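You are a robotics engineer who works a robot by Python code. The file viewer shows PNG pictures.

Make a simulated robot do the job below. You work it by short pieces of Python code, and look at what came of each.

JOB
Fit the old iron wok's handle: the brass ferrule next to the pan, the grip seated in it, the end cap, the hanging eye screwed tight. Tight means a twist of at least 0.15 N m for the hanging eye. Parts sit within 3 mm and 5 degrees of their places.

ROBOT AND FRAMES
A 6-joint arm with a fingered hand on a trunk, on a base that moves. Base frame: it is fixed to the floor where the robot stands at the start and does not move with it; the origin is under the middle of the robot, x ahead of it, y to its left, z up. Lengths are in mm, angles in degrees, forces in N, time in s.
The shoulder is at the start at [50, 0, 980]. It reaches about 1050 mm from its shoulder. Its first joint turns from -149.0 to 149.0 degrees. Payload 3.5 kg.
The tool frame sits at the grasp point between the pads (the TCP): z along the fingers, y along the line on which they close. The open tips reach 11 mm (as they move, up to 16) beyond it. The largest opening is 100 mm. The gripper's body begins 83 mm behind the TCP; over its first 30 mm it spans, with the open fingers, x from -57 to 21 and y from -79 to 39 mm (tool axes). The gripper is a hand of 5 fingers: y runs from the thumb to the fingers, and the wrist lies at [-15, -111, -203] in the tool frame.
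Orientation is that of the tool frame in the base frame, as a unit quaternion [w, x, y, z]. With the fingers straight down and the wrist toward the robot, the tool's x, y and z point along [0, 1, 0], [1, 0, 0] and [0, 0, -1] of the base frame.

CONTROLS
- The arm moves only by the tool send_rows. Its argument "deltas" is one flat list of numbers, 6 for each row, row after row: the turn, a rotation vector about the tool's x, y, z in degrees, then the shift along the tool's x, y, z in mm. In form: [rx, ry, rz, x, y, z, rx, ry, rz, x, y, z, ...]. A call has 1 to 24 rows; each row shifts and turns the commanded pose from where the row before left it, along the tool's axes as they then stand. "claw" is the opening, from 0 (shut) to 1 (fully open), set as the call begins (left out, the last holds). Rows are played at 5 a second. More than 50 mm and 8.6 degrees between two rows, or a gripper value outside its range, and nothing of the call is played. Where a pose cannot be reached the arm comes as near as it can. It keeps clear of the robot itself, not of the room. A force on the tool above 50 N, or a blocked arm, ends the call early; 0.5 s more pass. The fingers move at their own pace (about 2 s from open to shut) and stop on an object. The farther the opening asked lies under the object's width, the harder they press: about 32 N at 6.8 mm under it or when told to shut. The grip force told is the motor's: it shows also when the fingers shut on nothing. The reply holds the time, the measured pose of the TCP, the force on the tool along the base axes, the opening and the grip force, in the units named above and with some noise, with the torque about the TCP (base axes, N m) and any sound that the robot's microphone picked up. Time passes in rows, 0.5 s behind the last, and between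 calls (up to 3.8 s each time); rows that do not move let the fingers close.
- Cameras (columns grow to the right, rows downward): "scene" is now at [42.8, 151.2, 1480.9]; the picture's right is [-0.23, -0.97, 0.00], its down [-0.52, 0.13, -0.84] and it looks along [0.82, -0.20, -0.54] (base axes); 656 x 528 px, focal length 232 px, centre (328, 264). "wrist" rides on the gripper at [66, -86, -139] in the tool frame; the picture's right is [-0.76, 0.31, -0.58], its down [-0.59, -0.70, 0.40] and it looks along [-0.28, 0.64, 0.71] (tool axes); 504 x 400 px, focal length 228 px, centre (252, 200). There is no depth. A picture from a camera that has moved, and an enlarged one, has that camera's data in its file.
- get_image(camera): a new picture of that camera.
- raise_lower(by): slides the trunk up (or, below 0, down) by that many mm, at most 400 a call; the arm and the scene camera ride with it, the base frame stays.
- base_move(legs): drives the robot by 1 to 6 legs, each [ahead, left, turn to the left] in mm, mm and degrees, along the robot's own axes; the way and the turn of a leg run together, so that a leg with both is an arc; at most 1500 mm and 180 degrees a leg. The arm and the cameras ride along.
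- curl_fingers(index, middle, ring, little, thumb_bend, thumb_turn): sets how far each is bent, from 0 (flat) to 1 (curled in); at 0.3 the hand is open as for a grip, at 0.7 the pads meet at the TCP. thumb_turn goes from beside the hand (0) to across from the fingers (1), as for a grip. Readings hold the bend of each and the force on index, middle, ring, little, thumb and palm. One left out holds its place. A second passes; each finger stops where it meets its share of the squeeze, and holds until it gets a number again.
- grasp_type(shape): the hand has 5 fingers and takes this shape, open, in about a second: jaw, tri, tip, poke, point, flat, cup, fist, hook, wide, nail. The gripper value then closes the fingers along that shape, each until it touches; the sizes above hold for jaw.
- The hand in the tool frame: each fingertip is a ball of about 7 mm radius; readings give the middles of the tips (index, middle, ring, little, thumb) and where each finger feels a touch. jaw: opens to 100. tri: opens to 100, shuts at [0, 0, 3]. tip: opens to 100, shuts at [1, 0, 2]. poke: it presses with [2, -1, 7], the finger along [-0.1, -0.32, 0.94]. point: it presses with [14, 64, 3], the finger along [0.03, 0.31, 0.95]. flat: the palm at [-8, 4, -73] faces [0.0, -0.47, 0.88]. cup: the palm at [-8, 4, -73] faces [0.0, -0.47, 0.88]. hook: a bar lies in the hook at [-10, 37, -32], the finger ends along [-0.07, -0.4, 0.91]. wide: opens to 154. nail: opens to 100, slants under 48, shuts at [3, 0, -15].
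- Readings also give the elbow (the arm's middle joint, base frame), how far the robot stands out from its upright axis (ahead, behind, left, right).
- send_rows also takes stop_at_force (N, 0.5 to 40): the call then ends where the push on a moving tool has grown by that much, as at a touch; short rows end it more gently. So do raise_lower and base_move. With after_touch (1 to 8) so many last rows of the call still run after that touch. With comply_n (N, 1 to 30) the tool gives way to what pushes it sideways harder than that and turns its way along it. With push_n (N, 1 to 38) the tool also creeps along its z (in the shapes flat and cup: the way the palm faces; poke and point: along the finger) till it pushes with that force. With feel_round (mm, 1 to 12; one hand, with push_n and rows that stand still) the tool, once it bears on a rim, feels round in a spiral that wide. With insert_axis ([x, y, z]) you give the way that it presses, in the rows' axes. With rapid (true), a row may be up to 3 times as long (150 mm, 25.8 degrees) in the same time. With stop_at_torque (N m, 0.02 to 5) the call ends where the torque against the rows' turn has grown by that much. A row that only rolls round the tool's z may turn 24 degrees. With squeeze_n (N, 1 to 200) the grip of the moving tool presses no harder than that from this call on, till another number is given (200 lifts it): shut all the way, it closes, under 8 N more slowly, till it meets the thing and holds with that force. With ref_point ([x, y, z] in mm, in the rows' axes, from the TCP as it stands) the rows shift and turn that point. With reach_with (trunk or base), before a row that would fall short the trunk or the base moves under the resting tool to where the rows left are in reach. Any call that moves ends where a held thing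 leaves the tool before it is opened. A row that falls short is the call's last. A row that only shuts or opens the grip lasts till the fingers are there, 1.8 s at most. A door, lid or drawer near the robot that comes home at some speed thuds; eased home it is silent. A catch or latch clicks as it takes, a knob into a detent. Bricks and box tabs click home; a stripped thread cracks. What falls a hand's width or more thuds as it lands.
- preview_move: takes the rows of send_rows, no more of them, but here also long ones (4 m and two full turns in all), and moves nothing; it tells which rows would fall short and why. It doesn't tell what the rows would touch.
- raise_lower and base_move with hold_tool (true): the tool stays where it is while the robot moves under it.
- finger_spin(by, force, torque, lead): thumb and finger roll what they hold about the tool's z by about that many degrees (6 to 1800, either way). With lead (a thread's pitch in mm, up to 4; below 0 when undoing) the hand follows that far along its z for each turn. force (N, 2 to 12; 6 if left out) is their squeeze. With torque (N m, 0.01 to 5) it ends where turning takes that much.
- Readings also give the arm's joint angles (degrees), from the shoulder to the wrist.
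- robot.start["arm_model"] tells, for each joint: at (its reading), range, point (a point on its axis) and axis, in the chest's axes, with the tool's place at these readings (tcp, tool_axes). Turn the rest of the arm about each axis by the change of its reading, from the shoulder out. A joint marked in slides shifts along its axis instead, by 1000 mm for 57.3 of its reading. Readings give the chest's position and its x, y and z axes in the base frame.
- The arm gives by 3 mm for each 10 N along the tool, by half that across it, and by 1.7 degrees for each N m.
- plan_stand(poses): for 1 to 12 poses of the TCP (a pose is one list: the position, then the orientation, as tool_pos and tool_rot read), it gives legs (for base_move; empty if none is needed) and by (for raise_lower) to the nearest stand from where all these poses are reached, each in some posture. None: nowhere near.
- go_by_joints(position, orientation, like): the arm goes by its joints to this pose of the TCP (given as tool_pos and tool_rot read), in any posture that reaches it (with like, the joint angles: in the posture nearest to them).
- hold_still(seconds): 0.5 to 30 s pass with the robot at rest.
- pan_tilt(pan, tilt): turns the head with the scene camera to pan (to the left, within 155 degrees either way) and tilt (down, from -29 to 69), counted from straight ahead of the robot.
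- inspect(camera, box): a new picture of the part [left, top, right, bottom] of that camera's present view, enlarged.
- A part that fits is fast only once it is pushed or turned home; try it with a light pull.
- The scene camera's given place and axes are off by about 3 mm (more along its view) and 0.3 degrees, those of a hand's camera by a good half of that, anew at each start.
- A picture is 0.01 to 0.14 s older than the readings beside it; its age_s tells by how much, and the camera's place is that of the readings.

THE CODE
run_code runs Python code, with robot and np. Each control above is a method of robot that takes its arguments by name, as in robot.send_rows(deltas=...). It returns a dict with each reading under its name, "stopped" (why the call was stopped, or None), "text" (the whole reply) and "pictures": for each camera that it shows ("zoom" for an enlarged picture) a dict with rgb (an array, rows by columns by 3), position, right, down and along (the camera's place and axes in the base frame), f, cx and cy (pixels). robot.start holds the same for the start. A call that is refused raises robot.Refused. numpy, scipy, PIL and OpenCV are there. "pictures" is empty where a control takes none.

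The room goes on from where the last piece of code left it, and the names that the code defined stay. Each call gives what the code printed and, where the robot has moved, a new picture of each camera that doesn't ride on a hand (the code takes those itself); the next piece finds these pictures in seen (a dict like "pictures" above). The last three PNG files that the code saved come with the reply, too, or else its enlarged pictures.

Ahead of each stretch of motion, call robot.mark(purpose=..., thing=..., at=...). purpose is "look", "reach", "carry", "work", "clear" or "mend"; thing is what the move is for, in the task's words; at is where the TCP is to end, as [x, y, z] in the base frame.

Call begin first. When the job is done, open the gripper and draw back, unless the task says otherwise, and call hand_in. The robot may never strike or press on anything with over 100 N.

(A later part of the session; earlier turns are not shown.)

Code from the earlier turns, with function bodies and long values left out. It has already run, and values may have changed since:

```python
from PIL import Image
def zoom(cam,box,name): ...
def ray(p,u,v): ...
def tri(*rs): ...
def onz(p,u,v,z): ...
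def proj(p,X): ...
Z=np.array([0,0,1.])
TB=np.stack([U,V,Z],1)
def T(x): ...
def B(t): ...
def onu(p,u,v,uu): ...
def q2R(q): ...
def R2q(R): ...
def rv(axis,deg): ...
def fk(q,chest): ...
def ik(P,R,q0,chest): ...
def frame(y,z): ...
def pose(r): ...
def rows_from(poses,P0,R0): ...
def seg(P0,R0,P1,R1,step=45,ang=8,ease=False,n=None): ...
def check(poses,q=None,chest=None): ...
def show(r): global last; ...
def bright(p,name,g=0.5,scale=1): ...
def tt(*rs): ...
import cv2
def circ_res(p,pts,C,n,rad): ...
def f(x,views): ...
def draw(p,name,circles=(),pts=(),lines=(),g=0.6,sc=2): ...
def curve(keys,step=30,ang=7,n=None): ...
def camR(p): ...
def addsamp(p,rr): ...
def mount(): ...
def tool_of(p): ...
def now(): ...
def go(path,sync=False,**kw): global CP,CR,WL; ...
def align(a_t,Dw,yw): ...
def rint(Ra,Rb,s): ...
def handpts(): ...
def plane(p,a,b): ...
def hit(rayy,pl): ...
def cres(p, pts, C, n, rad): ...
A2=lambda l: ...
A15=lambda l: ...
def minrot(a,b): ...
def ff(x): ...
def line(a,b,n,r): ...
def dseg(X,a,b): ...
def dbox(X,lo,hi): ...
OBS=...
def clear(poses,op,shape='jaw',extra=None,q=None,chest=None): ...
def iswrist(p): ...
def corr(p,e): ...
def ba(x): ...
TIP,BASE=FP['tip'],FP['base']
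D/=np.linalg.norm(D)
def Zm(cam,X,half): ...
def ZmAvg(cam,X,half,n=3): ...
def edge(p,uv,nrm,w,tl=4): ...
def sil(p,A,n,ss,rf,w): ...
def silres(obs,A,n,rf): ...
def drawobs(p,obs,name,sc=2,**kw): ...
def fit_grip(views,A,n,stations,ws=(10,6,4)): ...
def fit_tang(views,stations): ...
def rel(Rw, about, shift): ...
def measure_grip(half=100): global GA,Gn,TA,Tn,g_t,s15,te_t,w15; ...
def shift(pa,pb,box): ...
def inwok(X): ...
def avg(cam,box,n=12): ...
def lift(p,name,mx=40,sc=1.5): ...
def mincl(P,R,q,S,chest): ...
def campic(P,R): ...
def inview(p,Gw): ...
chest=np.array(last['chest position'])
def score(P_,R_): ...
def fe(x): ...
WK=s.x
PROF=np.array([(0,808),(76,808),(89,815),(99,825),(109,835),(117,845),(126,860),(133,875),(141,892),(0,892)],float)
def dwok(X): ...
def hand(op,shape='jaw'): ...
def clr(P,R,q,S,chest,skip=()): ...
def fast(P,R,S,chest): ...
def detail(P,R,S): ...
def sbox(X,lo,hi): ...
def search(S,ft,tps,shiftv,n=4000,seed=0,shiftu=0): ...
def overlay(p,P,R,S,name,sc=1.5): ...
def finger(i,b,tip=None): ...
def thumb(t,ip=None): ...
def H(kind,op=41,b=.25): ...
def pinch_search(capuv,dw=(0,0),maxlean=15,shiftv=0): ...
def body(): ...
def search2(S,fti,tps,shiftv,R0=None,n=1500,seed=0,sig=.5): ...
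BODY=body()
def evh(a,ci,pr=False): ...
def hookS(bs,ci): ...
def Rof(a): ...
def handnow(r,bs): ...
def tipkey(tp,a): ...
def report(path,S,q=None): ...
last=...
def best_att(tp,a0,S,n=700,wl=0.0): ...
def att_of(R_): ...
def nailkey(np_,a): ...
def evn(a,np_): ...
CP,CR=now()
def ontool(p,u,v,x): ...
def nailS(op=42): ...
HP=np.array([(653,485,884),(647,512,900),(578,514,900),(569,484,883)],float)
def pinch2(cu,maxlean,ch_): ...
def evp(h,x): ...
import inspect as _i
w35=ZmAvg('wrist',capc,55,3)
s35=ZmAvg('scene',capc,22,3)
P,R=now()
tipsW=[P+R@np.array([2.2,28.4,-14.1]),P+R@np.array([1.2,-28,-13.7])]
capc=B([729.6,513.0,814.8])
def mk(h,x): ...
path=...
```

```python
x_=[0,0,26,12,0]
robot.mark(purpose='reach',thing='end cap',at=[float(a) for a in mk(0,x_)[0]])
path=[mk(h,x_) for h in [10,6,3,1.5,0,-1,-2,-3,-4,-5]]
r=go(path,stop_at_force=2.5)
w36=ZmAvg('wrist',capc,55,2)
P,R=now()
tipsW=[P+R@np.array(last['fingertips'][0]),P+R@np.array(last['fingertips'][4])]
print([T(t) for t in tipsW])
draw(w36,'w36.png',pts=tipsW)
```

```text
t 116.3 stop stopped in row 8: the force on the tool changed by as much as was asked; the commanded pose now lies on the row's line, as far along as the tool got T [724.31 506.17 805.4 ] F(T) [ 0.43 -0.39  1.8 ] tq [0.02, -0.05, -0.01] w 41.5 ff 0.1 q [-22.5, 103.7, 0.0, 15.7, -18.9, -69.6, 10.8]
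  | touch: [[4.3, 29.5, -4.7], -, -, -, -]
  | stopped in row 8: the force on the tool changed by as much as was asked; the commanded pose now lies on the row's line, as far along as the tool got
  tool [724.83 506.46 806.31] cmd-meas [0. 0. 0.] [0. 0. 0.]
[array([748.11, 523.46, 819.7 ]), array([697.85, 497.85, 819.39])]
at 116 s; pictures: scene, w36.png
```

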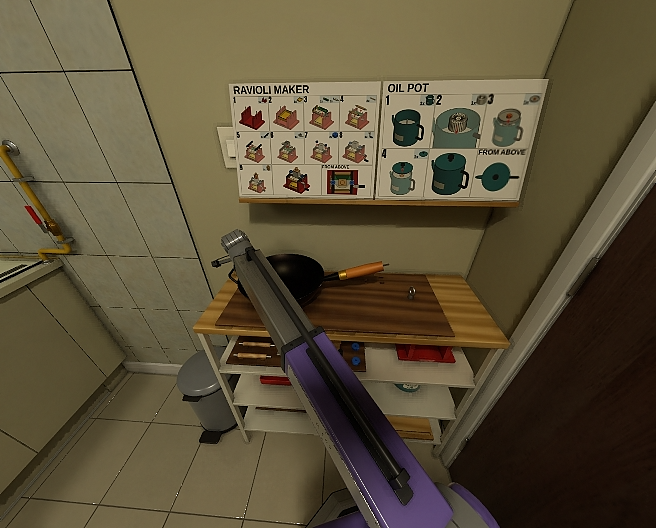

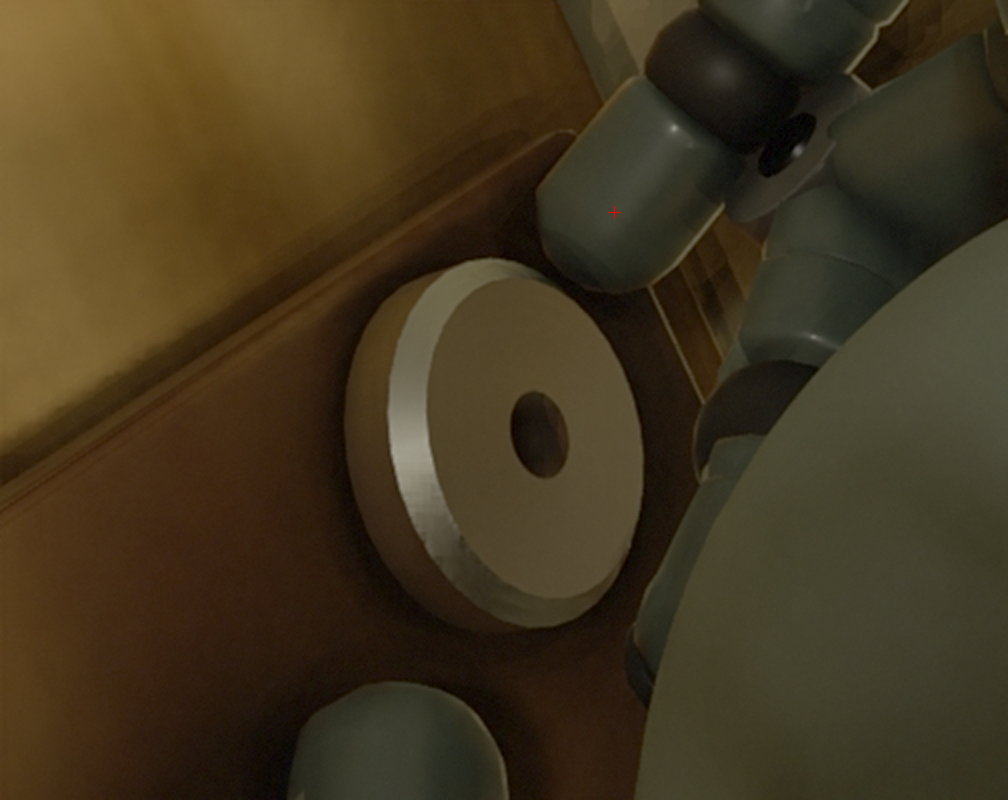

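```python
nz=(P+R@np.array([4.3,29.5,-4.7]))[2];print(nz)
for z in [nz+7,nz+6,nz+8]:
    X=onz(w36,540/2,434/2,z); print(z,T(X), R.T@(X-P), R.T@(X-[0,0,4.5]-P))
print(last['text'])
```

```text
810.0754973284713
817.0754973284713 [729.99 511.46 817.08] [ -0.06   6.85 -10.98] [ 0.89  6.84 -6.58]
816.0754973284713 [731.09 511.08 816.08] [-0.65  7.67 -9.82] [ 0.29  7.66 -5.43]
818.0754973284713 [728.89 511.84 818.08] [  0.53   6.03 -12.13] [ 1.48  6.01 -7.73]
time: 116.3
tool_pos: [841.1, 270.9, 805.4]
tool_rot: [0.08, 0.647, 0.755, -0.068]
wrist_force: [0.3, -0.5, 1.8]
torque: [0.02, -0.05, -0.01]
grip_width: 41.5
finger_force: 0.1
shape: nail
bend: [0.63, 0.91, 0.94, 0.96, 0.44, 1.0]
finger forces: [1.9, 0.0, 0.0, 0.0, 0.1, 0.0]
fingertips: [[2.2, 28.4, -14.1], [-8.8, -12.2, -33.1], [-23.0, -16.8, -41.3], [-32.9, -16.3, -49.6], [1.2, -28.0, -13.7]]
touch: [[4.3, 29.5, -4.7], -, -, -, -]
joint angles: [-22.5, 103.7, 0.0, 15.7, -18.9, -69.6, 10.8]
elbow: [637.6, 241.4, 985.0]
joints allow a turn about the tool's z of: [60.0, -60.0]
trunk travel left (down, up): [-326.0, 384.0]
robot x, y, heading: [1.5, 0.4, 0.2]
stands out: [906.0, 310.0, 372.0, 310.0]
chest position: [0.6, 1.2, 830.5]
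chest axes: [[1.0, 0.0, -0.0009], [0.0, 1.0, -0.0013], [0.0009, 0.0013, 1.0]]
head pan, tilt: [-13.5, 32.4]
stopped in row 8: the force on the tool changed by as much as was asked; the commanded pose now lies on the row's line, as far along as the tool got
at 116 s; pictures: none, as the robot has not moved
```

```python
robot.mark(purpose='reach',thing='end cap',at=[float(a) for a in P])
r=go([(CP,CR)]*3,sync=True,claw=0,squeeze_n=5,push_n=3)
print(last['text'])
w37=ZmAvg('wrist',capc,55,2)
P,R=now()
tipsW=[P+R@np.array(last['fingertips'][0]),P+R@np.array(last['fingertips'][4])]
print([T(t) for t in tipsW])
draw(w37,'w37.png',pts=tipsW)
```

```text
t 118.0 stop None T [724.86 506.76 805.8 ] F(T) [-0.71 -0.43  4.  ] tq [-0.01, -0.05, 0.02] w 25.2 ff 4.8 q [-22.5, 103.7, 0.0, 15.7, -18.9, -69.7, 10.7]
  | mean force: [0.55, -0.27, 2.72]
  | touch: [[3.2, 15.5, -10.4], -, -, -, [1.5, -14.7, -9.1]]
  tool [724.26 506.49 806.37] cmd-meas [ 0.58 -0.03 -0.05] [-0.08 -0.    0.03]
time: 118.0
tool_pos: [841.8, 271.3, 805.8]
tool_rot: [0.08, 0.647, 0.755, -0.068]
wrist_force: [-0.8, -0.2, 4.0]
mean force: [0.55, -0.27, 2.72]
torque: [-0.01, -0.05, 0.02]
grip_width: 25.2
finger_force: 4.8
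shape: nail
bend: [0.72, 0.96, 0.97, 1.0, 0.47, 1.0]
finger forces: [5.8, 0.0, 0.0, 0.0, 5.4, 0.0]
fingertips: [[3.2, 18.8, -13.4], [-7.9, -15.6, -39.9], [-22.6, -18.1, -46.8], [-31.9, -17.4, -56.3], [2.1, -20.9, -15.0]]
touch: [[3.2, 15.5, -10.4], -, -, -, [1.5, -14.7, -9.1]]
joint angles: [-22.5, 103.7, 0.0, 15.7, -18.9, -69.7, 10.7]
elbow: [637.6, 241.4, 985.0]
joints allow a turn about the tool's z of: [60.0, -60.0]
trunk travel left (down, up): [-326.0, 384.0]
robot x, y, heading: [1.5, 0.4, 0.2]
stands out: [900.0, 310.0, 372.0, 310.0]
chest position: [0.5, 1.2, 830.6]
chest axes: [[1.0, 0.0, -0.0007], [0.0, 1.0, -0.0012], [0.0007, 0.0012, 1.0]]
head pan, tilt: [-13.5, 32.4]
[array([738.55, 520.05, 818.81]), array([703.17, 502.03, 820.57])]
at 118 s; pictures: scene, w37.png
```

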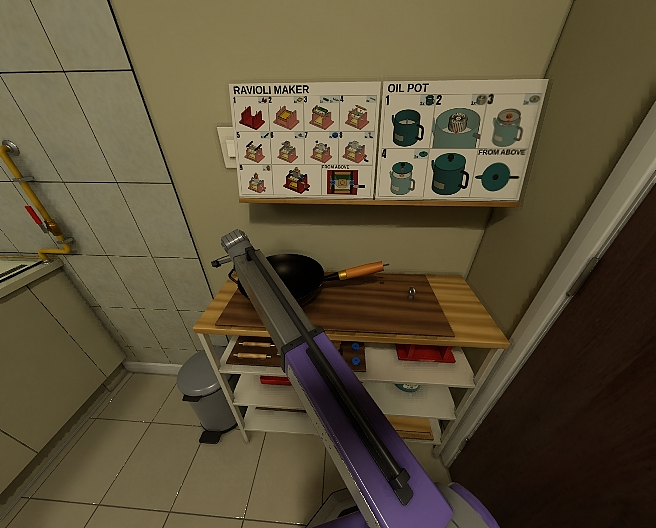

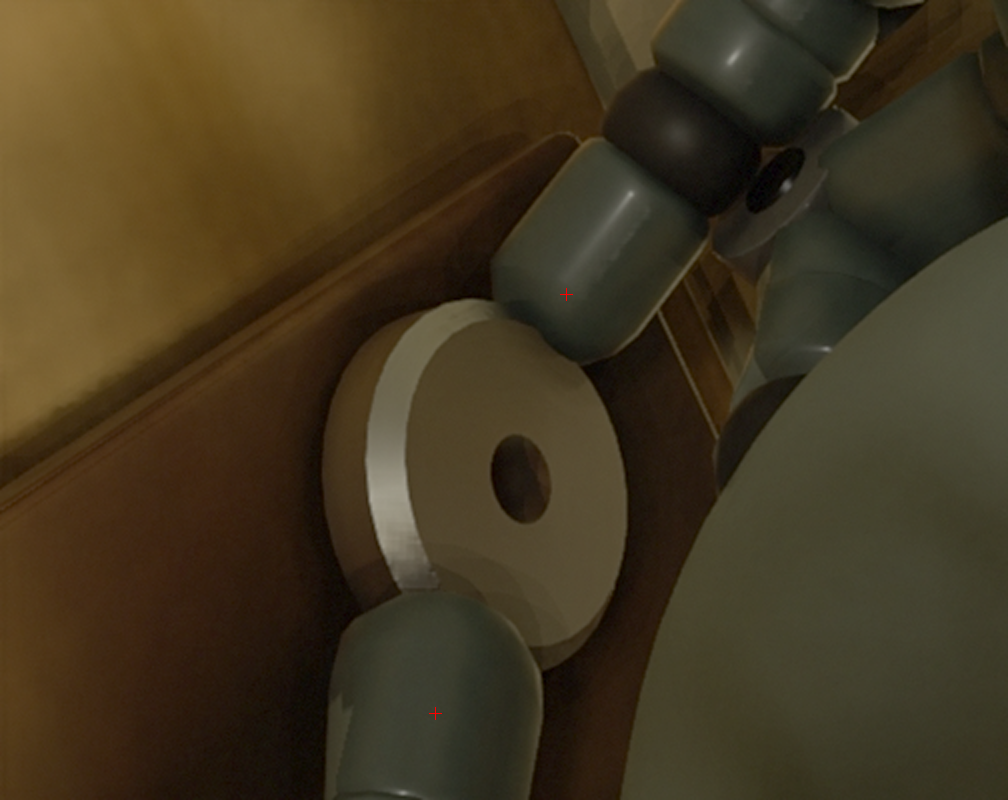

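```python
robot.mark(purpose='carry',thing='end cap',at=[float(a) for a in TIP-D*5])
P0,R0=CP.copy(),CR.copy()
r=go([(P0+Z*4,R0),(P0+Z*11,R0)])
print(last['text'])
P,R=now()
w38=ZmAvg('wrist',P+R@[1,0,-9],55,2)
tipsW=[P+R@np.array(last['fingertips'][0]),P+R@np.array(last['fingertips'][4])]
draw(w38,'w38.png',pts=tipsW)
```

```text
t 119.2 stop stopped in row 2: the held thing left the tool; the commanded pose is now the measured one T [725.96 506.26 815.1 ] F(T) [0.58 0.49 0.6 ] tq [-0.05, 0.02, 0.05] w 12.6 ff 0.2 q [-22.5, 104.4, 0.0, 15.9, -18.8, -70.4, 10.5]
  | stopped in row 2: the held thing left the tool; the commanded pose is now the measured one
  tool [725.28 506.48 815.98] cmd-meas [0. 0. 0.] [0. 0. 0.]
time: 119.2
tool_pos: [842.7, 270.5, 815.1]
tool_rot: [0.08, 0.647, 0.755, -0.068]
wrist_force: [0.7, 0.3, 0.6]
torque: [-0.05, 0.02, 0.05]
grip_width: 12.6
finger_force: 0.2
shape: nail
bend: [0.75, 0.91, 0.94, 0.96, 0.53, 1.0]
finger forces: [0.0, 0.1, 0.0, 0.1, 0.1, 0.0]
fingertips: [[3.1, 11.7, -16.0], [-8.6, -11.4, -32.5], [-22.7, -16.1, -40.0], [-32.9, -17.2, -49.2], [1.5, -14.9, -15.4]]
joint angles: [-22.5, 104.4, 0.0, 15.9, -18.8, -70.4, 10.5]
elbow: [636.7, 243.6, 995.5]
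joints allow a turn about the tool's z of: [50.0, -60.0]
trunk travel left (down, up): [-325.0, 385.0]
robot x, y, heading: [1.5, 0.4, 0.2]
stands out: [896.0, 310.0, 372.0, 310.0]
chest position: [0.8, 1.3, 830.5]
chest axes: [[1.0, 0.0, -0.0011], [0.0, 1.0, -0.0013], [0.0011, 0.0013, 1.0]]
head pan, tilt: [-13.5, 32.4]
stopped in row 2: the held thing left the tool; the commanded pose is now the measured one
at 120 s; pictures: scene, w38.png
```

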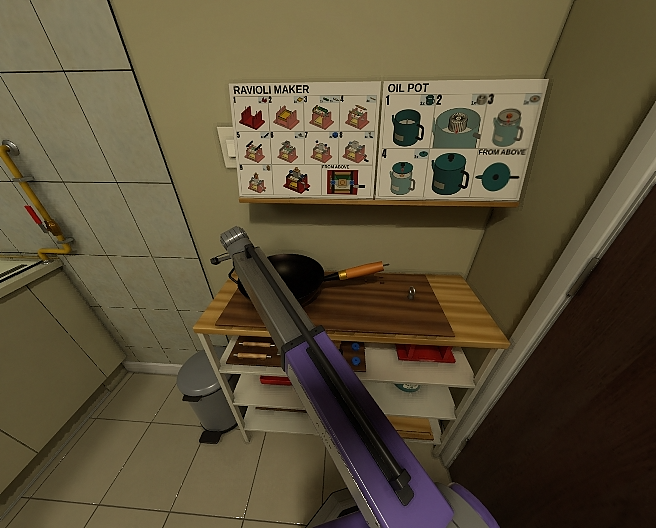

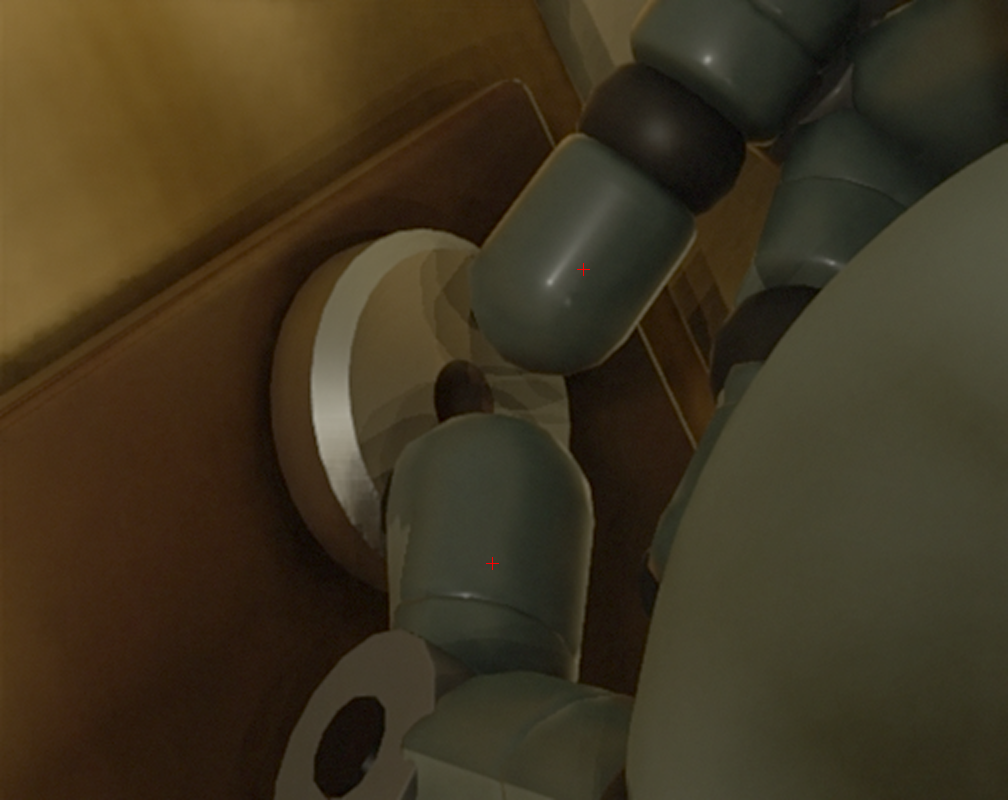

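```python
P7,R7=tool_of(w37) if False else (None,None)
for z in [817.1]:
    X=onz(w37,521/2,478/2,z); print('w37',T(X), R.T@(X-B([724.26,506.49,806.37])))
    X=onz(w38,464/2,398/2,z); print('w38',T(X), R.T@(X-P))
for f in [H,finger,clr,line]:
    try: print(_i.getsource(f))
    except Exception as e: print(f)
print(BODY)
print(OBS.keys() if hasattr(OBS,'keys') else OBS)
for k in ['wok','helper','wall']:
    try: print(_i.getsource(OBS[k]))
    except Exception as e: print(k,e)
print(H('tip',32)[:16])
```

```text
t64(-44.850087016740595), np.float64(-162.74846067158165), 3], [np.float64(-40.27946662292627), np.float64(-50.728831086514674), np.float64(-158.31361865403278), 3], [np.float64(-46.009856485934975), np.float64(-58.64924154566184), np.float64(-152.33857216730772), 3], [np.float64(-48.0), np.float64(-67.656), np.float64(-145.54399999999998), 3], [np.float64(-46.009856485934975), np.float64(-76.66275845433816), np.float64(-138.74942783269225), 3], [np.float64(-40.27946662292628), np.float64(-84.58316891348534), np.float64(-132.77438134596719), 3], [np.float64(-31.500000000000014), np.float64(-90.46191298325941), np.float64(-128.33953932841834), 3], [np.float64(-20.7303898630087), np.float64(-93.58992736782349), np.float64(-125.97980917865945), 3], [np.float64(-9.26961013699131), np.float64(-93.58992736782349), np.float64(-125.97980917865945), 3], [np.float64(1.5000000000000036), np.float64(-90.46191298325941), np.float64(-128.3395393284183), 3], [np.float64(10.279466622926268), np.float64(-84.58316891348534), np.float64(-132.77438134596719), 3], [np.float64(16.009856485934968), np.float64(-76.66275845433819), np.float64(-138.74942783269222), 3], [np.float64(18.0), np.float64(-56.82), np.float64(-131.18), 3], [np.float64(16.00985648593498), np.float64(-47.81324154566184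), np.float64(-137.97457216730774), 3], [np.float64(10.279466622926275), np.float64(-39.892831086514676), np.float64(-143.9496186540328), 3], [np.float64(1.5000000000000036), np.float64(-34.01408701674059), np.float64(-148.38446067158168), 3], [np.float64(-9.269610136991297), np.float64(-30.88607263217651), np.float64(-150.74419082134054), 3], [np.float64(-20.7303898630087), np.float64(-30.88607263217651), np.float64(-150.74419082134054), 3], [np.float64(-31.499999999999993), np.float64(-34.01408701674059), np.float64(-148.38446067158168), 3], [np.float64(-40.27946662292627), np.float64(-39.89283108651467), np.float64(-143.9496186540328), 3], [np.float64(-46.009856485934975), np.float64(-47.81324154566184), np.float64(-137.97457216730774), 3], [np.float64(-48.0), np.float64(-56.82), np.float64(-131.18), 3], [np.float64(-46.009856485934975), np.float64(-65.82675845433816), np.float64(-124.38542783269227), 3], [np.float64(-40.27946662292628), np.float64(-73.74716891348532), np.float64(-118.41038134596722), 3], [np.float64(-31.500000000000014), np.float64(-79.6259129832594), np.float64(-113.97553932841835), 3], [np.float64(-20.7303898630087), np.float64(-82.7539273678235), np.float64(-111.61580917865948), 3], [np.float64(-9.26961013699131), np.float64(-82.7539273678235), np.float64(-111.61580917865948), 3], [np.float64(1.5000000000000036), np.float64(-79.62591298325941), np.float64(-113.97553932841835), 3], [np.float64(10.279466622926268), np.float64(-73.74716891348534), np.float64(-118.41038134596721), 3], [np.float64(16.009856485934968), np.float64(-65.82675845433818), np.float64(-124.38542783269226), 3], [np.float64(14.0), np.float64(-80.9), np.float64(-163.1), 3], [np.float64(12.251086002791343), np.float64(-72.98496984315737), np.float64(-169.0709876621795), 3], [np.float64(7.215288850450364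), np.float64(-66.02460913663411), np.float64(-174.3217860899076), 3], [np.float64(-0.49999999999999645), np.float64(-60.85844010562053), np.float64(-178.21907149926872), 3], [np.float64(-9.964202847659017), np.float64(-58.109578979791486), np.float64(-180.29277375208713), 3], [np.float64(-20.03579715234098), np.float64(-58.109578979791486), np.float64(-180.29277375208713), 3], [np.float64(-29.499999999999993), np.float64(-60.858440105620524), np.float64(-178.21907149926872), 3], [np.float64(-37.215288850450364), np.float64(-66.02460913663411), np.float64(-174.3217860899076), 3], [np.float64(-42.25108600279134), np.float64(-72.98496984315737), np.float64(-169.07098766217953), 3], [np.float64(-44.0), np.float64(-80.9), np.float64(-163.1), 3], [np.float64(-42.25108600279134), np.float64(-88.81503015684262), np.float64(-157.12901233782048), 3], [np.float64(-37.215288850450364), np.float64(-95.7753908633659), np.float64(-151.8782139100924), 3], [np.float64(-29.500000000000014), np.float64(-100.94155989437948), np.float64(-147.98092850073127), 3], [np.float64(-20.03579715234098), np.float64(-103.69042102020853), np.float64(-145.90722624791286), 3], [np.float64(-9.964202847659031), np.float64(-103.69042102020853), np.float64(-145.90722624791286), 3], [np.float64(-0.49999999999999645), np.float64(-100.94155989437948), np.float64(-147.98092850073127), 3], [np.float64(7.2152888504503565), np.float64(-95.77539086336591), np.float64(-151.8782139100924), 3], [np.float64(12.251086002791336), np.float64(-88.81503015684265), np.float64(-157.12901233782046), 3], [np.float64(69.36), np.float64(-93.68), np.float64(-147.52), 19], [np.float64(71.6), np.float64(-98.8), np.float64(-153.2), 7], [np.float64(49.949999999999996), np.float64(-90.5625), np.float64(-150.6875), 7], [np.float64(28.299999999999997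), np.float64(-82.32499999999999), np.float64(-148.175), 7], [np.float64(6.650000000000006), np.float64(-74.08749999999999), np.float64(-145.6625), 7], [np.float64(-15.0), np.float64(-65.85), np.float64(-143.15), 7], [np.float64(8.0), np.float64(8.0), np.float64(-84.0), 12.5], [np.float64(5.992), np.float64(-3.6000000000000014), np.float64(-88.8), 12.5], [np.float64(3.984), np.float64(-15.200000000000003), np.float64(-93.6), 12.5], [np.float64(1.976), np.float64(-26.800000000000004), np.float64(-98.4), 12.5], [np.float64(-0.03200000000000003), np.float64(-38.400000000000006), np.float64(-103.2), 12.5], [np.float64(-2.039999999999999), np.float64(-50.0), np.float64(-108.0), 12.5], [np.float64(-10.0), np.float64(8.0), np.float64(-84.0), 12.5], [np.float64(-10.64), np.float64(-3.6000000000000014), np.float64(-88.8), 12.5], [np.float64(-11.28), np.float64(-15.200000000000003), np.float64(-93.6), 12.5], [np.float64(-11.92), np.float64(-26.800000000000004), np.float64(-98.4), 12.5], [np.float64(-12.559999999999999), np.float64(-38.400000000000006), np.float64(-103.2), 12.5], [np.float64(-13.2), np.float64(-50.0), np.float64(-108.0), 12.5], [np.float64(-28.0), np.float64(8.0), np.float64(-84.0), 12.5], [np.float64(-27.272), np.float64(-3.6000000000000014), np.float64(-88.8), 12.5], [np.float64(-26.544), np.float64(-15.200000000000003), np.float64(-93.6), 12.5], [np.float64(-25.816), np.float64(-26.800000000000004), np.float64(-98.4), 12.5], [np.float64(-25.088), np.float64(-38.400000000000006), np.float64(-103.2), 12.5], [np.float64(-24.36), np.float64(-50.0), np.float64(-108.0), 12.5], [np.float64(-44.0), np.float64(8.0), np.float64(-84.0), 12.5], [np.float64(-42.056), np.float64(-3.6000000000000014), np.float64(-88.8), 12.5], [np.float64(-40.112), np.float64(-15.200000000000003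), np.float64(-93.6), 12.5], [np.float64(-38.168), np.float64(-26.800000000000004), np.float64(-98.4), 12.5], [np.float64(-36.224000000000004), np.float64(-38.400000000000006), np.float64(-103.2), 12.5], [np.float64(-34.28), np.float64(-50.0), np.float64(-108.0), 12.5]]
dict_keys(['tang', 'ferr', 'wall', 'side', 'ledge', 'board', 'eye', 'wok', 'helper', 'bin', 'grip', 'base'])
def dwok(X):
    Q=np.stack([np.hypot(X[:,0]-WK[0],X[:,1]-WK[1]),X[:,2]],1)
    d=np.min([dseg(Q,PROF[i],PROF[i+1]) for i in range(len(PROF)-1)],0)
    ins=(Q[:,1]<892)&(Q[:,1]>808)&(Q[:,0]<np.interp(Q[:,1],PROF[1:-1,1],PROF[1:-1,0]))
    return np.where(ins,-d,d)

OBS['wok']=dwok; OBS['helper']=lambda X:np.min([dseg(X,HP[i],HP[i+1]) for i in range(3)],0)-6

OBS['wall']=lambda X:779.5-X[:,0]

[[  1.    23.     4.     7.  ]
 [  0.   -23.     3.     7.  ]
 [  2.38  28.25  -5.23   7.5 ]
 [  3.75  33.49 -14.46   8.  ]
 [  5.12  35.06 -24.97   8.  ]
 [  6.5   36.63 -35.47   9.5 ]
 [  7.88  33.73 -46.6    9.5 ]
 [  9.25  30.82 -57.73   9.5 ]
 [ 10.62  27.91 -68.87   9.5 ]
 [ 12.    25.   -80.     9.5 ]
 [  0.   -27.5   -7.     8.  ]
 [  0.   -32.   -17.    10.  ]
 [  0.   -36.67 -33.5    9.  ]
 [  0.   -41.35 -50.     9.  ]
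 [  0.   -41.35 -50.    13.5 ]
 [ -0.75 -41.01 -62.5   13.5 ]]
at 120 s; pictures: none, as the robot has not moved
```

```python
np.set_printoptions(legacy='1.25') if np.__version__>='2' else None
for z in [817.1]:
    X=onz(w37,521/2,478/2,z); print('w37',T(X), R.T@(X-B([724.26,506.49,806.37])))
    X=onz(w38,464/2,398/2,z); print('w38',T(X), R.T@(X-P))
print(HP,PROF,WK)
im=robot.get_image(camera='wrist')['pictures']['wrist']
Image.fromarray(cv2.resize(((im['rgb']/255)**0.6*255).astype('uint8'),None,fx=2,fy=2,interpolation=cv2.INTER_CUBIC)).save('wfull.png')
```

```text
w37 [725.66 509.69 817.1 ] [ -0.03   2.65 -10.97]
w38 [728.15 510.56 817.1 ] [ 2.13  4.36 -1.61]
[[653. 485. 884.]
 [647. 512. 900.]
 [578. 514. 900.]
 [569. 484. 883.]] [[  0. 808.]
 [ 76. 808.]
 [ 89. 815.]
 [ 99. 825.]
 [109. 835.]
 [117. 845.]
 [126. 860.]
 [133. 875.]
 [141. 892.]
 [  0. 892.]] [611.36 350.47 891.82 139.67]
at 120 s; pictures: wfull.png
```

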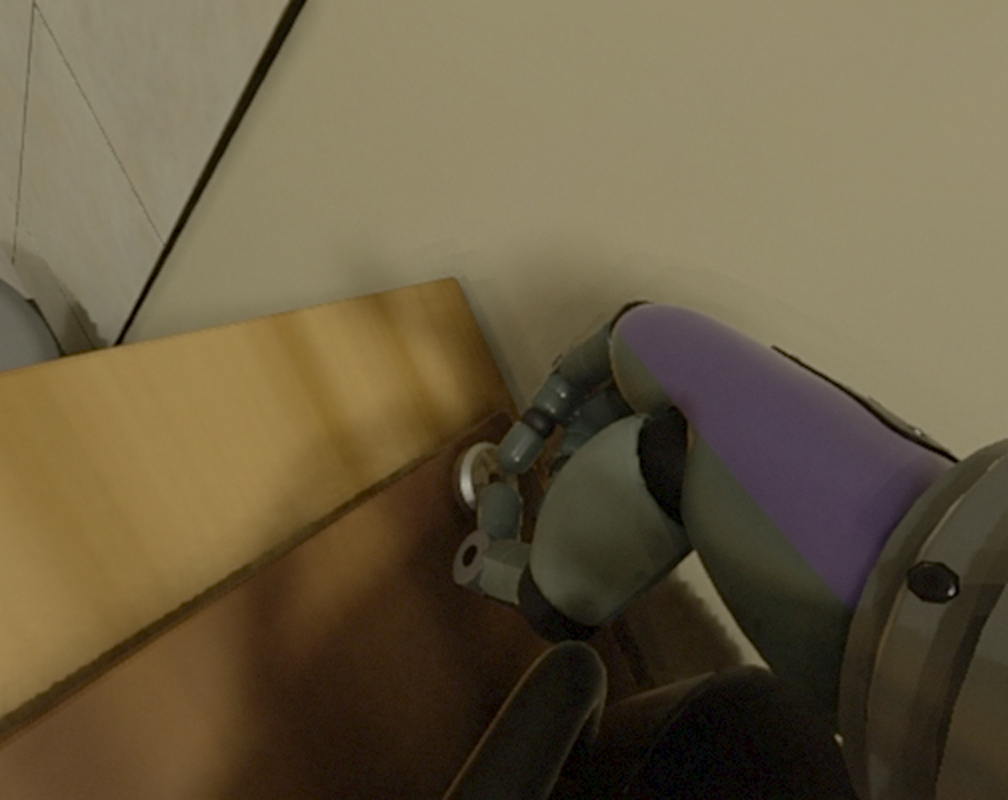

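```python
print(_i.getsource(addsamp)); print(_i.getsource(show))
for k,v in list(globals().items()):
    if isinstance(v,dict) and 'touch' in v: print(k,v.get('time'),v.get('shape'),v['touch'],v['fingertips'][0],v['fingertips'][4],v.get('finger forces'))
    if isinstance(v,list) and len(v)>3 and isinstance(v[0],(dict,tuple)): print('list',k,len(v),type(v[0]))
Pn,Rn=now()
zi=ZmAvg('wrist',Pn+Rn@np.array([3,5,-18]),32,4)
draw(zi,'zi.png',pts=[Pn+Rn@np.array(last['fingertips'][0]),Pn+Rn@np.array(last['fingertips'][4])],g=0.5)
```

```text
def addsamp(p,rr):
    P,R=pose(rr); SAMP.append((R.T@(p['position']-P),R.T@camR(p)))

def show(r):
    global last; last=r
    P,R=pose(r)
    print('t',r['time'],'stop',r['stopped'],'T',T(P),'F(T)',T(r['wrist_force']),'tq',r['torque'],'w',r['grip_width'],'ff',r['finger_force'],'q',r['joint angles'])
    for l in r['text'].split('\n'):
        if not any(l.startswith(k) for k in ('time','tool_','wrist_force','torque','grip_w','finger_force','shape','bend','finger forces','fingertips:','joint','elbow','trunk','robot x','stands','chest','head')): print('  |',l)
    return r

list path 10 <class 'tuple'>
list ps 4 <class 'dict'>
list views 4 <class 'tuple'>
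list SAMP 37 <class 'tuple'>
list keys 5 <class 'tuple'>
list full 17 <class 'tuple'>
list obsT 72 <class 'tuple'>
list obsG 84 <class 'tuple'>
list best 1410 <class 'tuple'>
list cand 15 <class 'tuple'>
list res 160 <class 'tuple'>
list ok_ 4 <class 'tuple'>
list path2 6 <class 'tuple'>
at 120 s; pictures: zi.png
```

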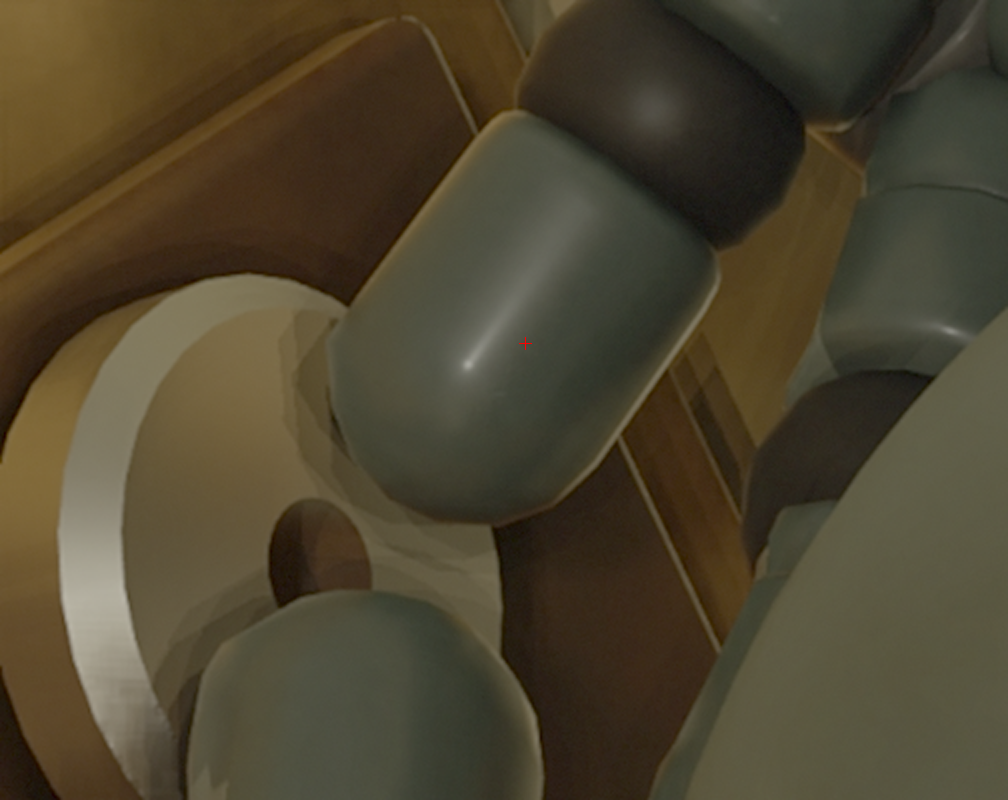

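```python
w39=ZmAvg('wrist',B([728,520,812]),45,5)
lines=[(B([690,v_,810.1]),B([765,v_,810.1])) for v_ in (530,)]
draw(w39,'w39.png',g=0.45,pts=[B([u_,530,810.1]) for u_ in (700,720,740,760)]+[B([728.15,510.56,817.1])])
w40=ZmAvg('wrist',B([735,555,800]),110,4)
draw(w40,'w40.png',g=0.5,pts=[B([u_,v_,798]) for u_ in (700,760) for v_ in (560,580,600)])
```

```text
at 120 s; pictures: w39.png, w40.png
```

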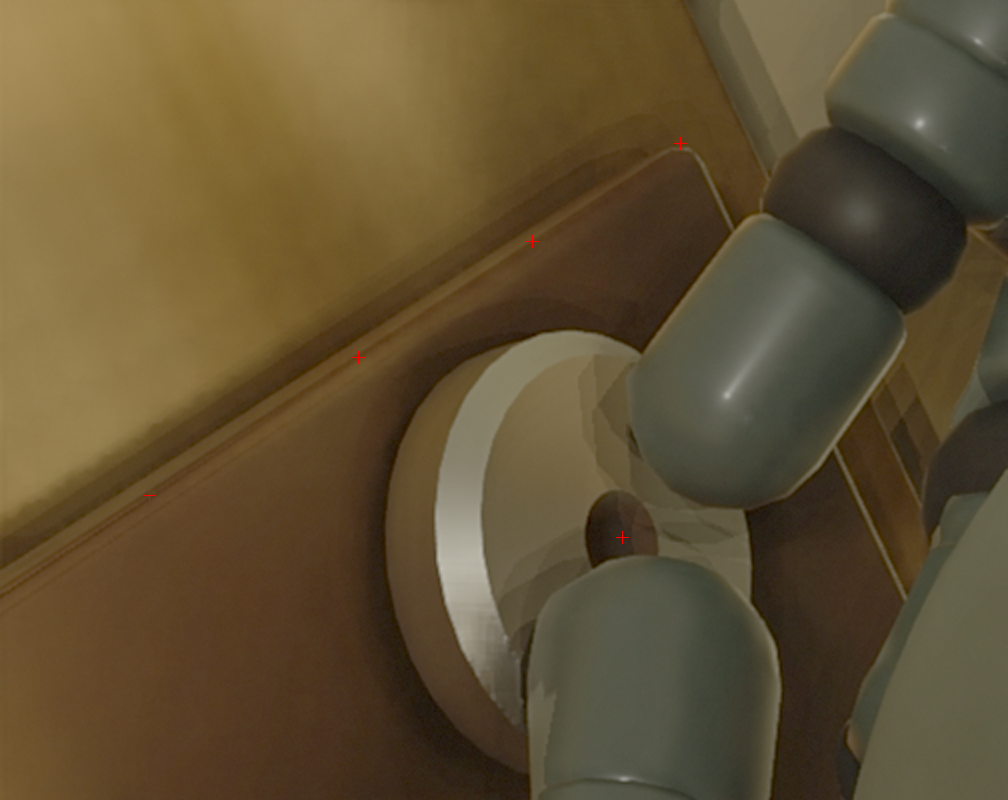

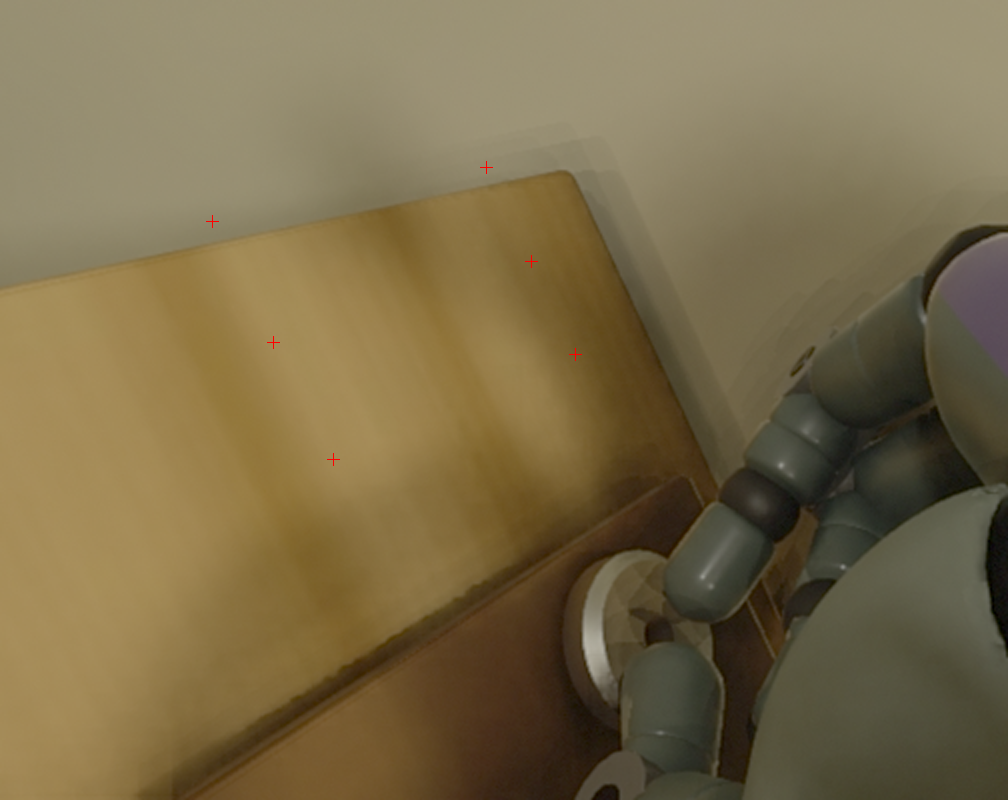

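```python
cap0=np.array([727.3,509.8,810.1])
def gp(yaw,tilt,lean,ycap,s=0,h=0):
    # pose with thumb centre 8.9 over the board, and the cap's axis through tool (1.9,ycap,-10)
    R_=Rof((yaw,tilt,lean)); yh=np.array([np.cos(np.radians(yaw)),np.sin(np.radians(yaw)),0])
    P_=B(cap0+s*yh+[0,0,4.5])-R_@[2.0,ycap,-10]
    th=P_+R_@[1.5,-22,-14.5]; P_=P_+Z*(cap0[2]+8.9+h-th[2]); return P_,R_
# sign of tilt
for t_ in (-6,6):
    P_,R_=gp(60,t_,10,0); print(t_,T(P_+R_@[3,21,-14]),T(P_+R_@[1.5,-22,-14.5]))
out=[]
q0=last['joint angles']
for yaw in (40,50,60,70,80):
  for tl in (6,10):
    for lean in (0,6,12,18,24):
        s=max(5.,(536.-cap0[1])/np.sin(np.radians(yaw))-22.3)
        m={}
        for (P_,R_),S in [(gp(yaw,tl,lean,-5),nailS(46)),(gp(yaw,tl,lean,0,s),nailS(28))]:
            q,e=ik(P_,R_,q0,chest); c=clr(P_,R_,q,S,chest,skip=('board',))
            for k_,v_ in c.items(): m[k_]=min(m.get(k_,99),v_)
        print(yaw,tl,lean,round(s,1),np.round(e,1),q.round(),{k_:round(v_) for k_,v_ in m.items() if v_<25})
```

```text
-6 [736.09 528.39 822.75] [715.87 490.59 819.  ]
6 [736.48 529.07 813.76] [716.35 491.41 819.  ]
40 6 0 18.5 0.0 [-17. 103.   0.  18.   3. -73.  -6.] {'wall': -28, 'wok': 11}
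40 6 6 18.5 0.0 [-19. 104.   0.  18.  -3. -72.  -6.] {'wall': -23, 'wok': 13}
40 6 12 18.5 0.0 [-20. 103.   0.  18.  -9. -72.  -7.] {'wall': -18, 'wok': 15, 'helper': 22}
40 6 18 18.5 0.0 [-22. 103.   0.  18. -15. -71.  -7.] {'wall': -13, 'wok': 18, 'helper': 14}
40 6 24 18.5 0.0 [-23. 103.   0.  18. -20. -71.  -8.] {'wall': -7, 'wok': 15, 'helper': 6}
40 10 0 18.5 0.0 [-18. 104.   0.  19.   2. -77.  -5.] {'wall': -32, 'wok': 13}
40 10 6 18.5 0.0 [-19. 104.   0.  19.  -3. -76.  -6.] {'wall': -27, 'wok': 14}
40 10 12 18.5 0.0 [-20. 104.   0.  19.  -9. -76.  -7.] {'wall': -22, 'wok': 15}
40 10 18 18.5 0.0 [-22. 103.   0.  18. -14. -75.  -8.] {'wall': -17, 'wok': 15, 'helper': 18}
40 10 24 18.5 0.0 [-23. 103.   0.  18. -20. -75.  -9.] {'wall': -11, 'wok': 16, 'helper': 11}
50 6 0 11.9 0.0 [-16. 104.   0.  18.   9. -74. -17.] {'wall': -23, 'wok': 11}
50 6 6 11.9 0.0 [-18. 104.   0.  18.   3. -72. -17.] {'wall': -18, 'wok': 11}
50 6 12 11.9 0.0 [-19. 104.   0.  17.  -2. -71. -18.] {'wall': -11, 'wok': 12, 'helper': 17}
50 6 18 11.9 0.0 [-21. 103.   0.  17.  -8. -69. -18.] {'wall': -5, 'wok': 14, 'helper': 7}
50 6 24 11.9 0.0 [-22. 103.   0.  17. -14. -68. -19.] {'wall': 2, 'wok': 14, 'helper': -2}
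50 10 0 11.9 0.0 [-17. 104.   0.  19.   7. -78. -16.] {'wall': -27, 'wok': 12}
50 10 6 11.9 0.0 [-18. 104.   0.  18.   2. -76. -17.] {'wall': -21, 'wok': 14}
50 10 12 11.9 0.0 [-20. 104.   0.  18.  -3. -75. -18.] {'wall': -15, 'wok': 16, 'helper': 21}
50 10 18 11.9 0.0 [-21. 104.   0.  18.  -9. -73. -19.] {'wall': -8, 'wok': 17, 'helper': 13}
50 10 24 11.9 0.0 [-22. 103.   0.  17. -14. -72. -20.] {'wall': -2, 'wok': 18, 'helper': 5}
60 6 0 8.0 0.0 [-15. 103.   0.  18.  14. -76. -28.] {'wall': -20, 'wok': 10}
60 6 6 8.0 0.0 [-17. 104.   0.  18.   9. -74. -29.] {'wall': -13, 'wok': 11}
60 6 12 8.0 0.0 [-18. 104.   0.  17.   4. -71. -30.] {'wall': -6, 'wok': 10, 'helper': 21}
60 6 18 8.0 0.0 [-20. 104.   0.  17.  -1. -69. -30.] {'wall': 1, 'wok': 11, 'helper': 9}
60 6 24 8.0 0.0 [-21. 103.   0.  16.  -7. -66. -31.] {'wall': 7, 'wok': 11, 'helper': -3}
60 10 0 8.0 0.0 [-16. 104.   0.  19.  12. -79. -27.] {'wall': -22, 'wok': 12}
60 10 6 8.0 0.0 [-17. 104.   0.  18.   7. -77. -28.] {'wall': -16, 'wok': 13}
60 10 12 8.0 0.0 [-19. 104.   0.  18.   2. -75. -29.] {'wall': -9, 'wok': 15, 'helper': 22}
60 10 18 8.0 0.0 [-20. 104.   0.  17.  -3. -72. -30.] {'wall': -2, 'wok': 15, 'helper': 11}
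60 10 24 8.0 0.0 [-21. 103.   0.  17.  -8. -70. -31.] {'wall': 5, 'wok': 15, 'helper': -1}
70 6 0 5.6 0.0 [-15. 103.   0.  19.  19. -79. -38.] {'wall': -17, 'wok': 9}
70 6 6 5.6 0.0 [-16. 104.   0.  18.  15. -76. -40.] {'wall': -9, 'wok': 11}
70 6 12 5.6 0.0 [-17. 104.   0.  17.  10. -72. -41.] {'wall': -1, 'wok': 10}
70 6 18 5.6 0.0 [-18. 104.   0.  16.   6. -69. -42.] {'wall': 6, 'wok': 9, 'helper': 25}
70 6 24 5.6 0.0 [-19. 103.   0.  16.   1. -66. -43.] {'wall': 11, 'wok': 7, 'helper': 15}
70 10 0 5.6 0.0 [-15. 103.   0.  19.  16. -82. -37.] {'wall': -18, 'wok': 13}
70 10 6 5.6 0.0 [-16. 104.   0.  19.  12. -79. -39.] {'wall': -11, 'wok': 13}
70 10 12 5.6 0.0 [-18. 104.   0.  18.   8. -76. -40.] {'wall': -3, 'wok': 14}
70 10 18 5.6 0.0 [-19. 104.   0.  17.   3. -72. -42.] {'wall': 5, 'wok': 12, 'helper': 22}
70 10 24 5.6 0.0 [-20. 104.   0.  16.  -1. -69. -43.] {'wall': 9, 'wok': 12, 'helper': 13}
80 6 0 5.0 0.0 [-14. 103.   0.  19.  23. -82. -48.] {'wall': -13, 'wok': 10}
80 6 6 5.0 0.0 [-15. 103.   0.  18.  19. -79. -50.] {'wall': -5, 'wok': 10}
80 6 12 5.0 0.0 [-16. 104.   0.  18.  16. -75. -52.] {'wall': 3, 'wok': 10}
80 6 18 5.0 0.0 [-17. 104.   0.  17.  12. -71. -54.] {'wall': 9, 'wok': 7}
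80 6 24 5.0 0.0 [-18. 103.   0.  16.   9. -67. -55.] {'wall': 14, 'wok': 4, 'helper': 19}
80 10 0 5.0 0.0 [-15. 103.   0.  20.  20. -85. -47.] {'wall': -13, 'wok': 14}
80 10 6 5.0 0.0 [-16. 104.   0.  19.  16. -81. -49.] {'wall': -6, 'wok': 13}
80 10 12 5.0 0.0 [-17. 104.   0.  18.  13. -78. -51.] {'wall': 2, 'wok': 13}
80 10 18 5.0 0.0 [-18. 104.   0.  17.   9. -74. -53.] {'wall': 9, 'wok': 11}
80 10 24 5.0 0.0 [-19. 104.   0.  16.   6. -69. -55.] {'wall': 14, 'wok': 9, 'helper': 19}
at 120 s; pictures: none, as the robot has not moved
```

```python
for yaw in (70,75,80,85,90,95):
  for tl in (7,):
    for lean in (10,13,16,19):
        s=(517.5-cap0[1])/np.sin(np.radians(yaw))
        m={}
        for (P_,R_),S in [(gp(yaw,tl,lean,-5),nailS(46)),(gp(yaw,tl,lean,0,s),nailS(28)),(gp(yaw,tl,lean,-5,0,12),nailS(46))]:
            q,e=ik(P_,R_,q0,chest); c=clr(P_,R_,q,S,chest,skip=('board',))
            for k_,v_ in c.items(): m[k_]=min(m.get(k_,99),v_)
        print(yaw,tl,lean,round(s,1),q.round(),{k_:round(v_) for k_,v_ in m.items() if v_<45})
P_,R_=gp(80,7,16,-5);S=nailS(46);X=(P_+S[:,:3]@R_.T)@TB
for k_ in ('wall','wok'):
    d_=OBS[k_](X)-S[:,3];i_=np.argsort(d_)[:4];print(k_,[(S[j].round().tolist(),round(d_[j],1)) for j in i_])
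```

```text
70 7 10 8.2 [-17. 105.   0.  18.  11. -75. -40.] {'wall': -5, 'ledge': 39, 'wok': 8, 'helper': 34}
70 7 13 8.2 [-17. 105.   0.  17.   9. -74. -41.] {'wall': -1, 'ledge': 42, 'wok': 7, 'helper': 30}
70 7 16 8.2 [-18. 105.   0.  17.   7. -72. -41.] {'wall': 3, 'ledge': 44, 'wok': 6, 'helper': 25}
70 7 19 8.2 [-18. 105.   0.  17.   4. -70. -42.] {'wall': 6, 'wok': 6, 'helper': 21}
75 7 10 8.0 [-16. 104.   0.  18.  14. -76. -46.] {'wall': -3, 'ledge': 38, 'wok': 8, 'helper': 39}
75 7 13 8.0 [-17. 105.   0.  18.  12. -74. -46.] {'wall': 1, 'ledge': 40, 'wok': 7, 'helper': 35}
75 7 16 8.0 [-17. 105.   0.  17.  10. -73. -47.] {'wall': 5, 'ledge': 43, 'wok': 6, 'helper': 31}
75 7 19 8.0 [-18. 104.   0.  17.   8. -71. -48.] {'wall': 7, 'wok': 6, 'helper': 27}
80 7 10 7.8 [-16. 104.   0.  18.  16. -78. -51.] {'wall': 0, 'ledge': 37, 'wok': 9, 'helper': 41}
80 7 13 7.8 [-16. 104.   0.  18.  14. -76. -52.] {'wall': 4, 'ledge': 39, 'wok': 8, 'helper': 38}
80 7 16 7.8 [-17. 104.   0.  17.  13. -74. -53.] {'wall': 7, 'ledge': 42, 'wok': 7, 'helper': 33}
80 7 19 7.8 [-17. 104.   0.  17.  11. -72. -53.] {'wall': 9, 'ledge': 44, 'wok': 5, 'helper': 28}
85 7 10 7.7 [-15. 104.   0.  18.  19. -79. -56.] {'wall': 3, 'ledge': 36, 'wok': 10, 'helper': 43}
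85 7 13 7.7 [-16. 104.   0.  18.  17. -77. -57.] {'wall': 7, 'ledge': 38, 'wok': 9, 'helper': 38}
85 7 16 7.7 [-16. 104.   0.  17.  15. -75. -58.] {'wall': 9, 'ledge': 40, 'wok': 7, 'helper': 32}
85 7 19 7.7 [-17. 104.   0.  17.  14. -73. -59.] {'wall': 12, 'ledge': 43, 'wok': 5, 'helper': 27}
90 7 10 7.7 [-15. 104.   0.  19.  21. -81. -61.] {'wall': 6, 'ledge': 35, 'wok': 10, 'helper': 42}
90 7 13 7.7 [-15. 104.   0.  18.  19. -79. -62.] {'wall': 10, 'ledge': 37, 'wok': 10, 'helper': 37}
90 7 16 7.7 [-16. 104.   0.  18.  18. -76. -63.] {'wall': 12, 'ledge': 39, 'wok': 8, 'helper': 32}
90 7 19 7.7 [-16. 104.   0.  17.  17. -74. -64.] {'wall': 14, 'ledge': 42, 'wok': 6, 'helper': 28}
95 7 10 7.7 [-15. 104.   0.  19.  23. -83. -66.] {'wall': 8, 'ledge': 35, 'wok': 10, 'helper': 41}
95 7 13 7.7 [-15. 104.   0.  18.  22. -80. -67.] {'wall': 12, 'ledge': 36, 'wok': 9, 'helper': 36}
95 7 16 7.7 [-15. 104.   0.  18.  21. -78. -68.] {'wall': 14, 'ledge': 38, 'wok': 9, 'helper': 32}
95 7 19 7.7 [-16. 104.   0.  17.  20. -76. -70.] {'wall': 17, 'ledge': 41, 'wok': 6, 'helper': 27}
wall [([-40.0, 16.0, -44.0, 10.0], 7.7), ([-42.0, 19.0, -54.0, 10.0], 8.1), ([-44.0, 21.0, -64.0, 10.0], 8.6), ([-44.0, 22.0, -84.0, 14.0], 8.8)]
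wok [([-2.0, -46.0, -76.0, 14.0], 9.3), ([-2.0, -43.0, -88.0, 14.0], 9.6), ([-1.0, -48.0, -65.0, 14.0], 11.8), ([-2.0, -50.0, -108.0, 12.0], 13.8)]
at 120 s; pictures: none, as the robot has not moved
```

```python
CP,CR=now()
A1=(90,7,13)
Pg,Rg=gp(*A1,-5.5)
Ph,_=gp(*A1,-5.5,0,13)
print(T(CP),T(Ph),T(Pg))
S=nailS(46)
def mid(s,du,dv,dz): return (CP+(Ph-CP)*s+B([du,dv,dz]),rint(CR,Rg,s))
for s in (.2,.4,.6,.8):
    best_=[]
    for du in (0,-3,-6,-9,-12):
        for dv in (0,4,8,12):
            P_,R_=mid(s,du,dv,2);q,e=ik(P_,R_,q0,chest);c=clr(P_,R_,q,S,chest,skip=('board',))
            best_.append((min(min(c.values()),10)-0.05*np.hypot(du,dv),du,dv,{k_:round(v_) for k_,v_ in c.items() if v_<25}))
    print(s,sorted(best_,key=lambda a:-a[0])[:2])
```

```text
[725.28 506.48 815.98] [731.5  514.13 815.63] [731.5  514.13 802.63]
0.2 [(7.966173210673359, -3, 8, {'wall': 9, 'wok': 9, 'helper': 8}), (7.883878627176351, -3, 12, {'wall': 9, 'wok': 13, 'helper': 10})]
0.4 [(7.777506246618927, -6, 12, {'wall': 10, 'wok': 8, 'helper': 11}), (6.515394492246781, -9, 12, {'wall': 13, 'wok': 7, 'helper': 9})]
0.6 [(7.079128016163516, -6, 12, {'wall': 10, 'wok': 8, 'helper': 19}), (6.252967769226949, -3, 12, {'wall': 7, 'wok': 9, 'helper': 22})]
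0.8 [(9.1075663298539, -6, 12, {'wall': 12, 'wok': 10}), (8.602477718955434, -3, 12, {'wall': 9, 'wok': 11})]
at 120 s; pictures: none, as the robot has not moved
```

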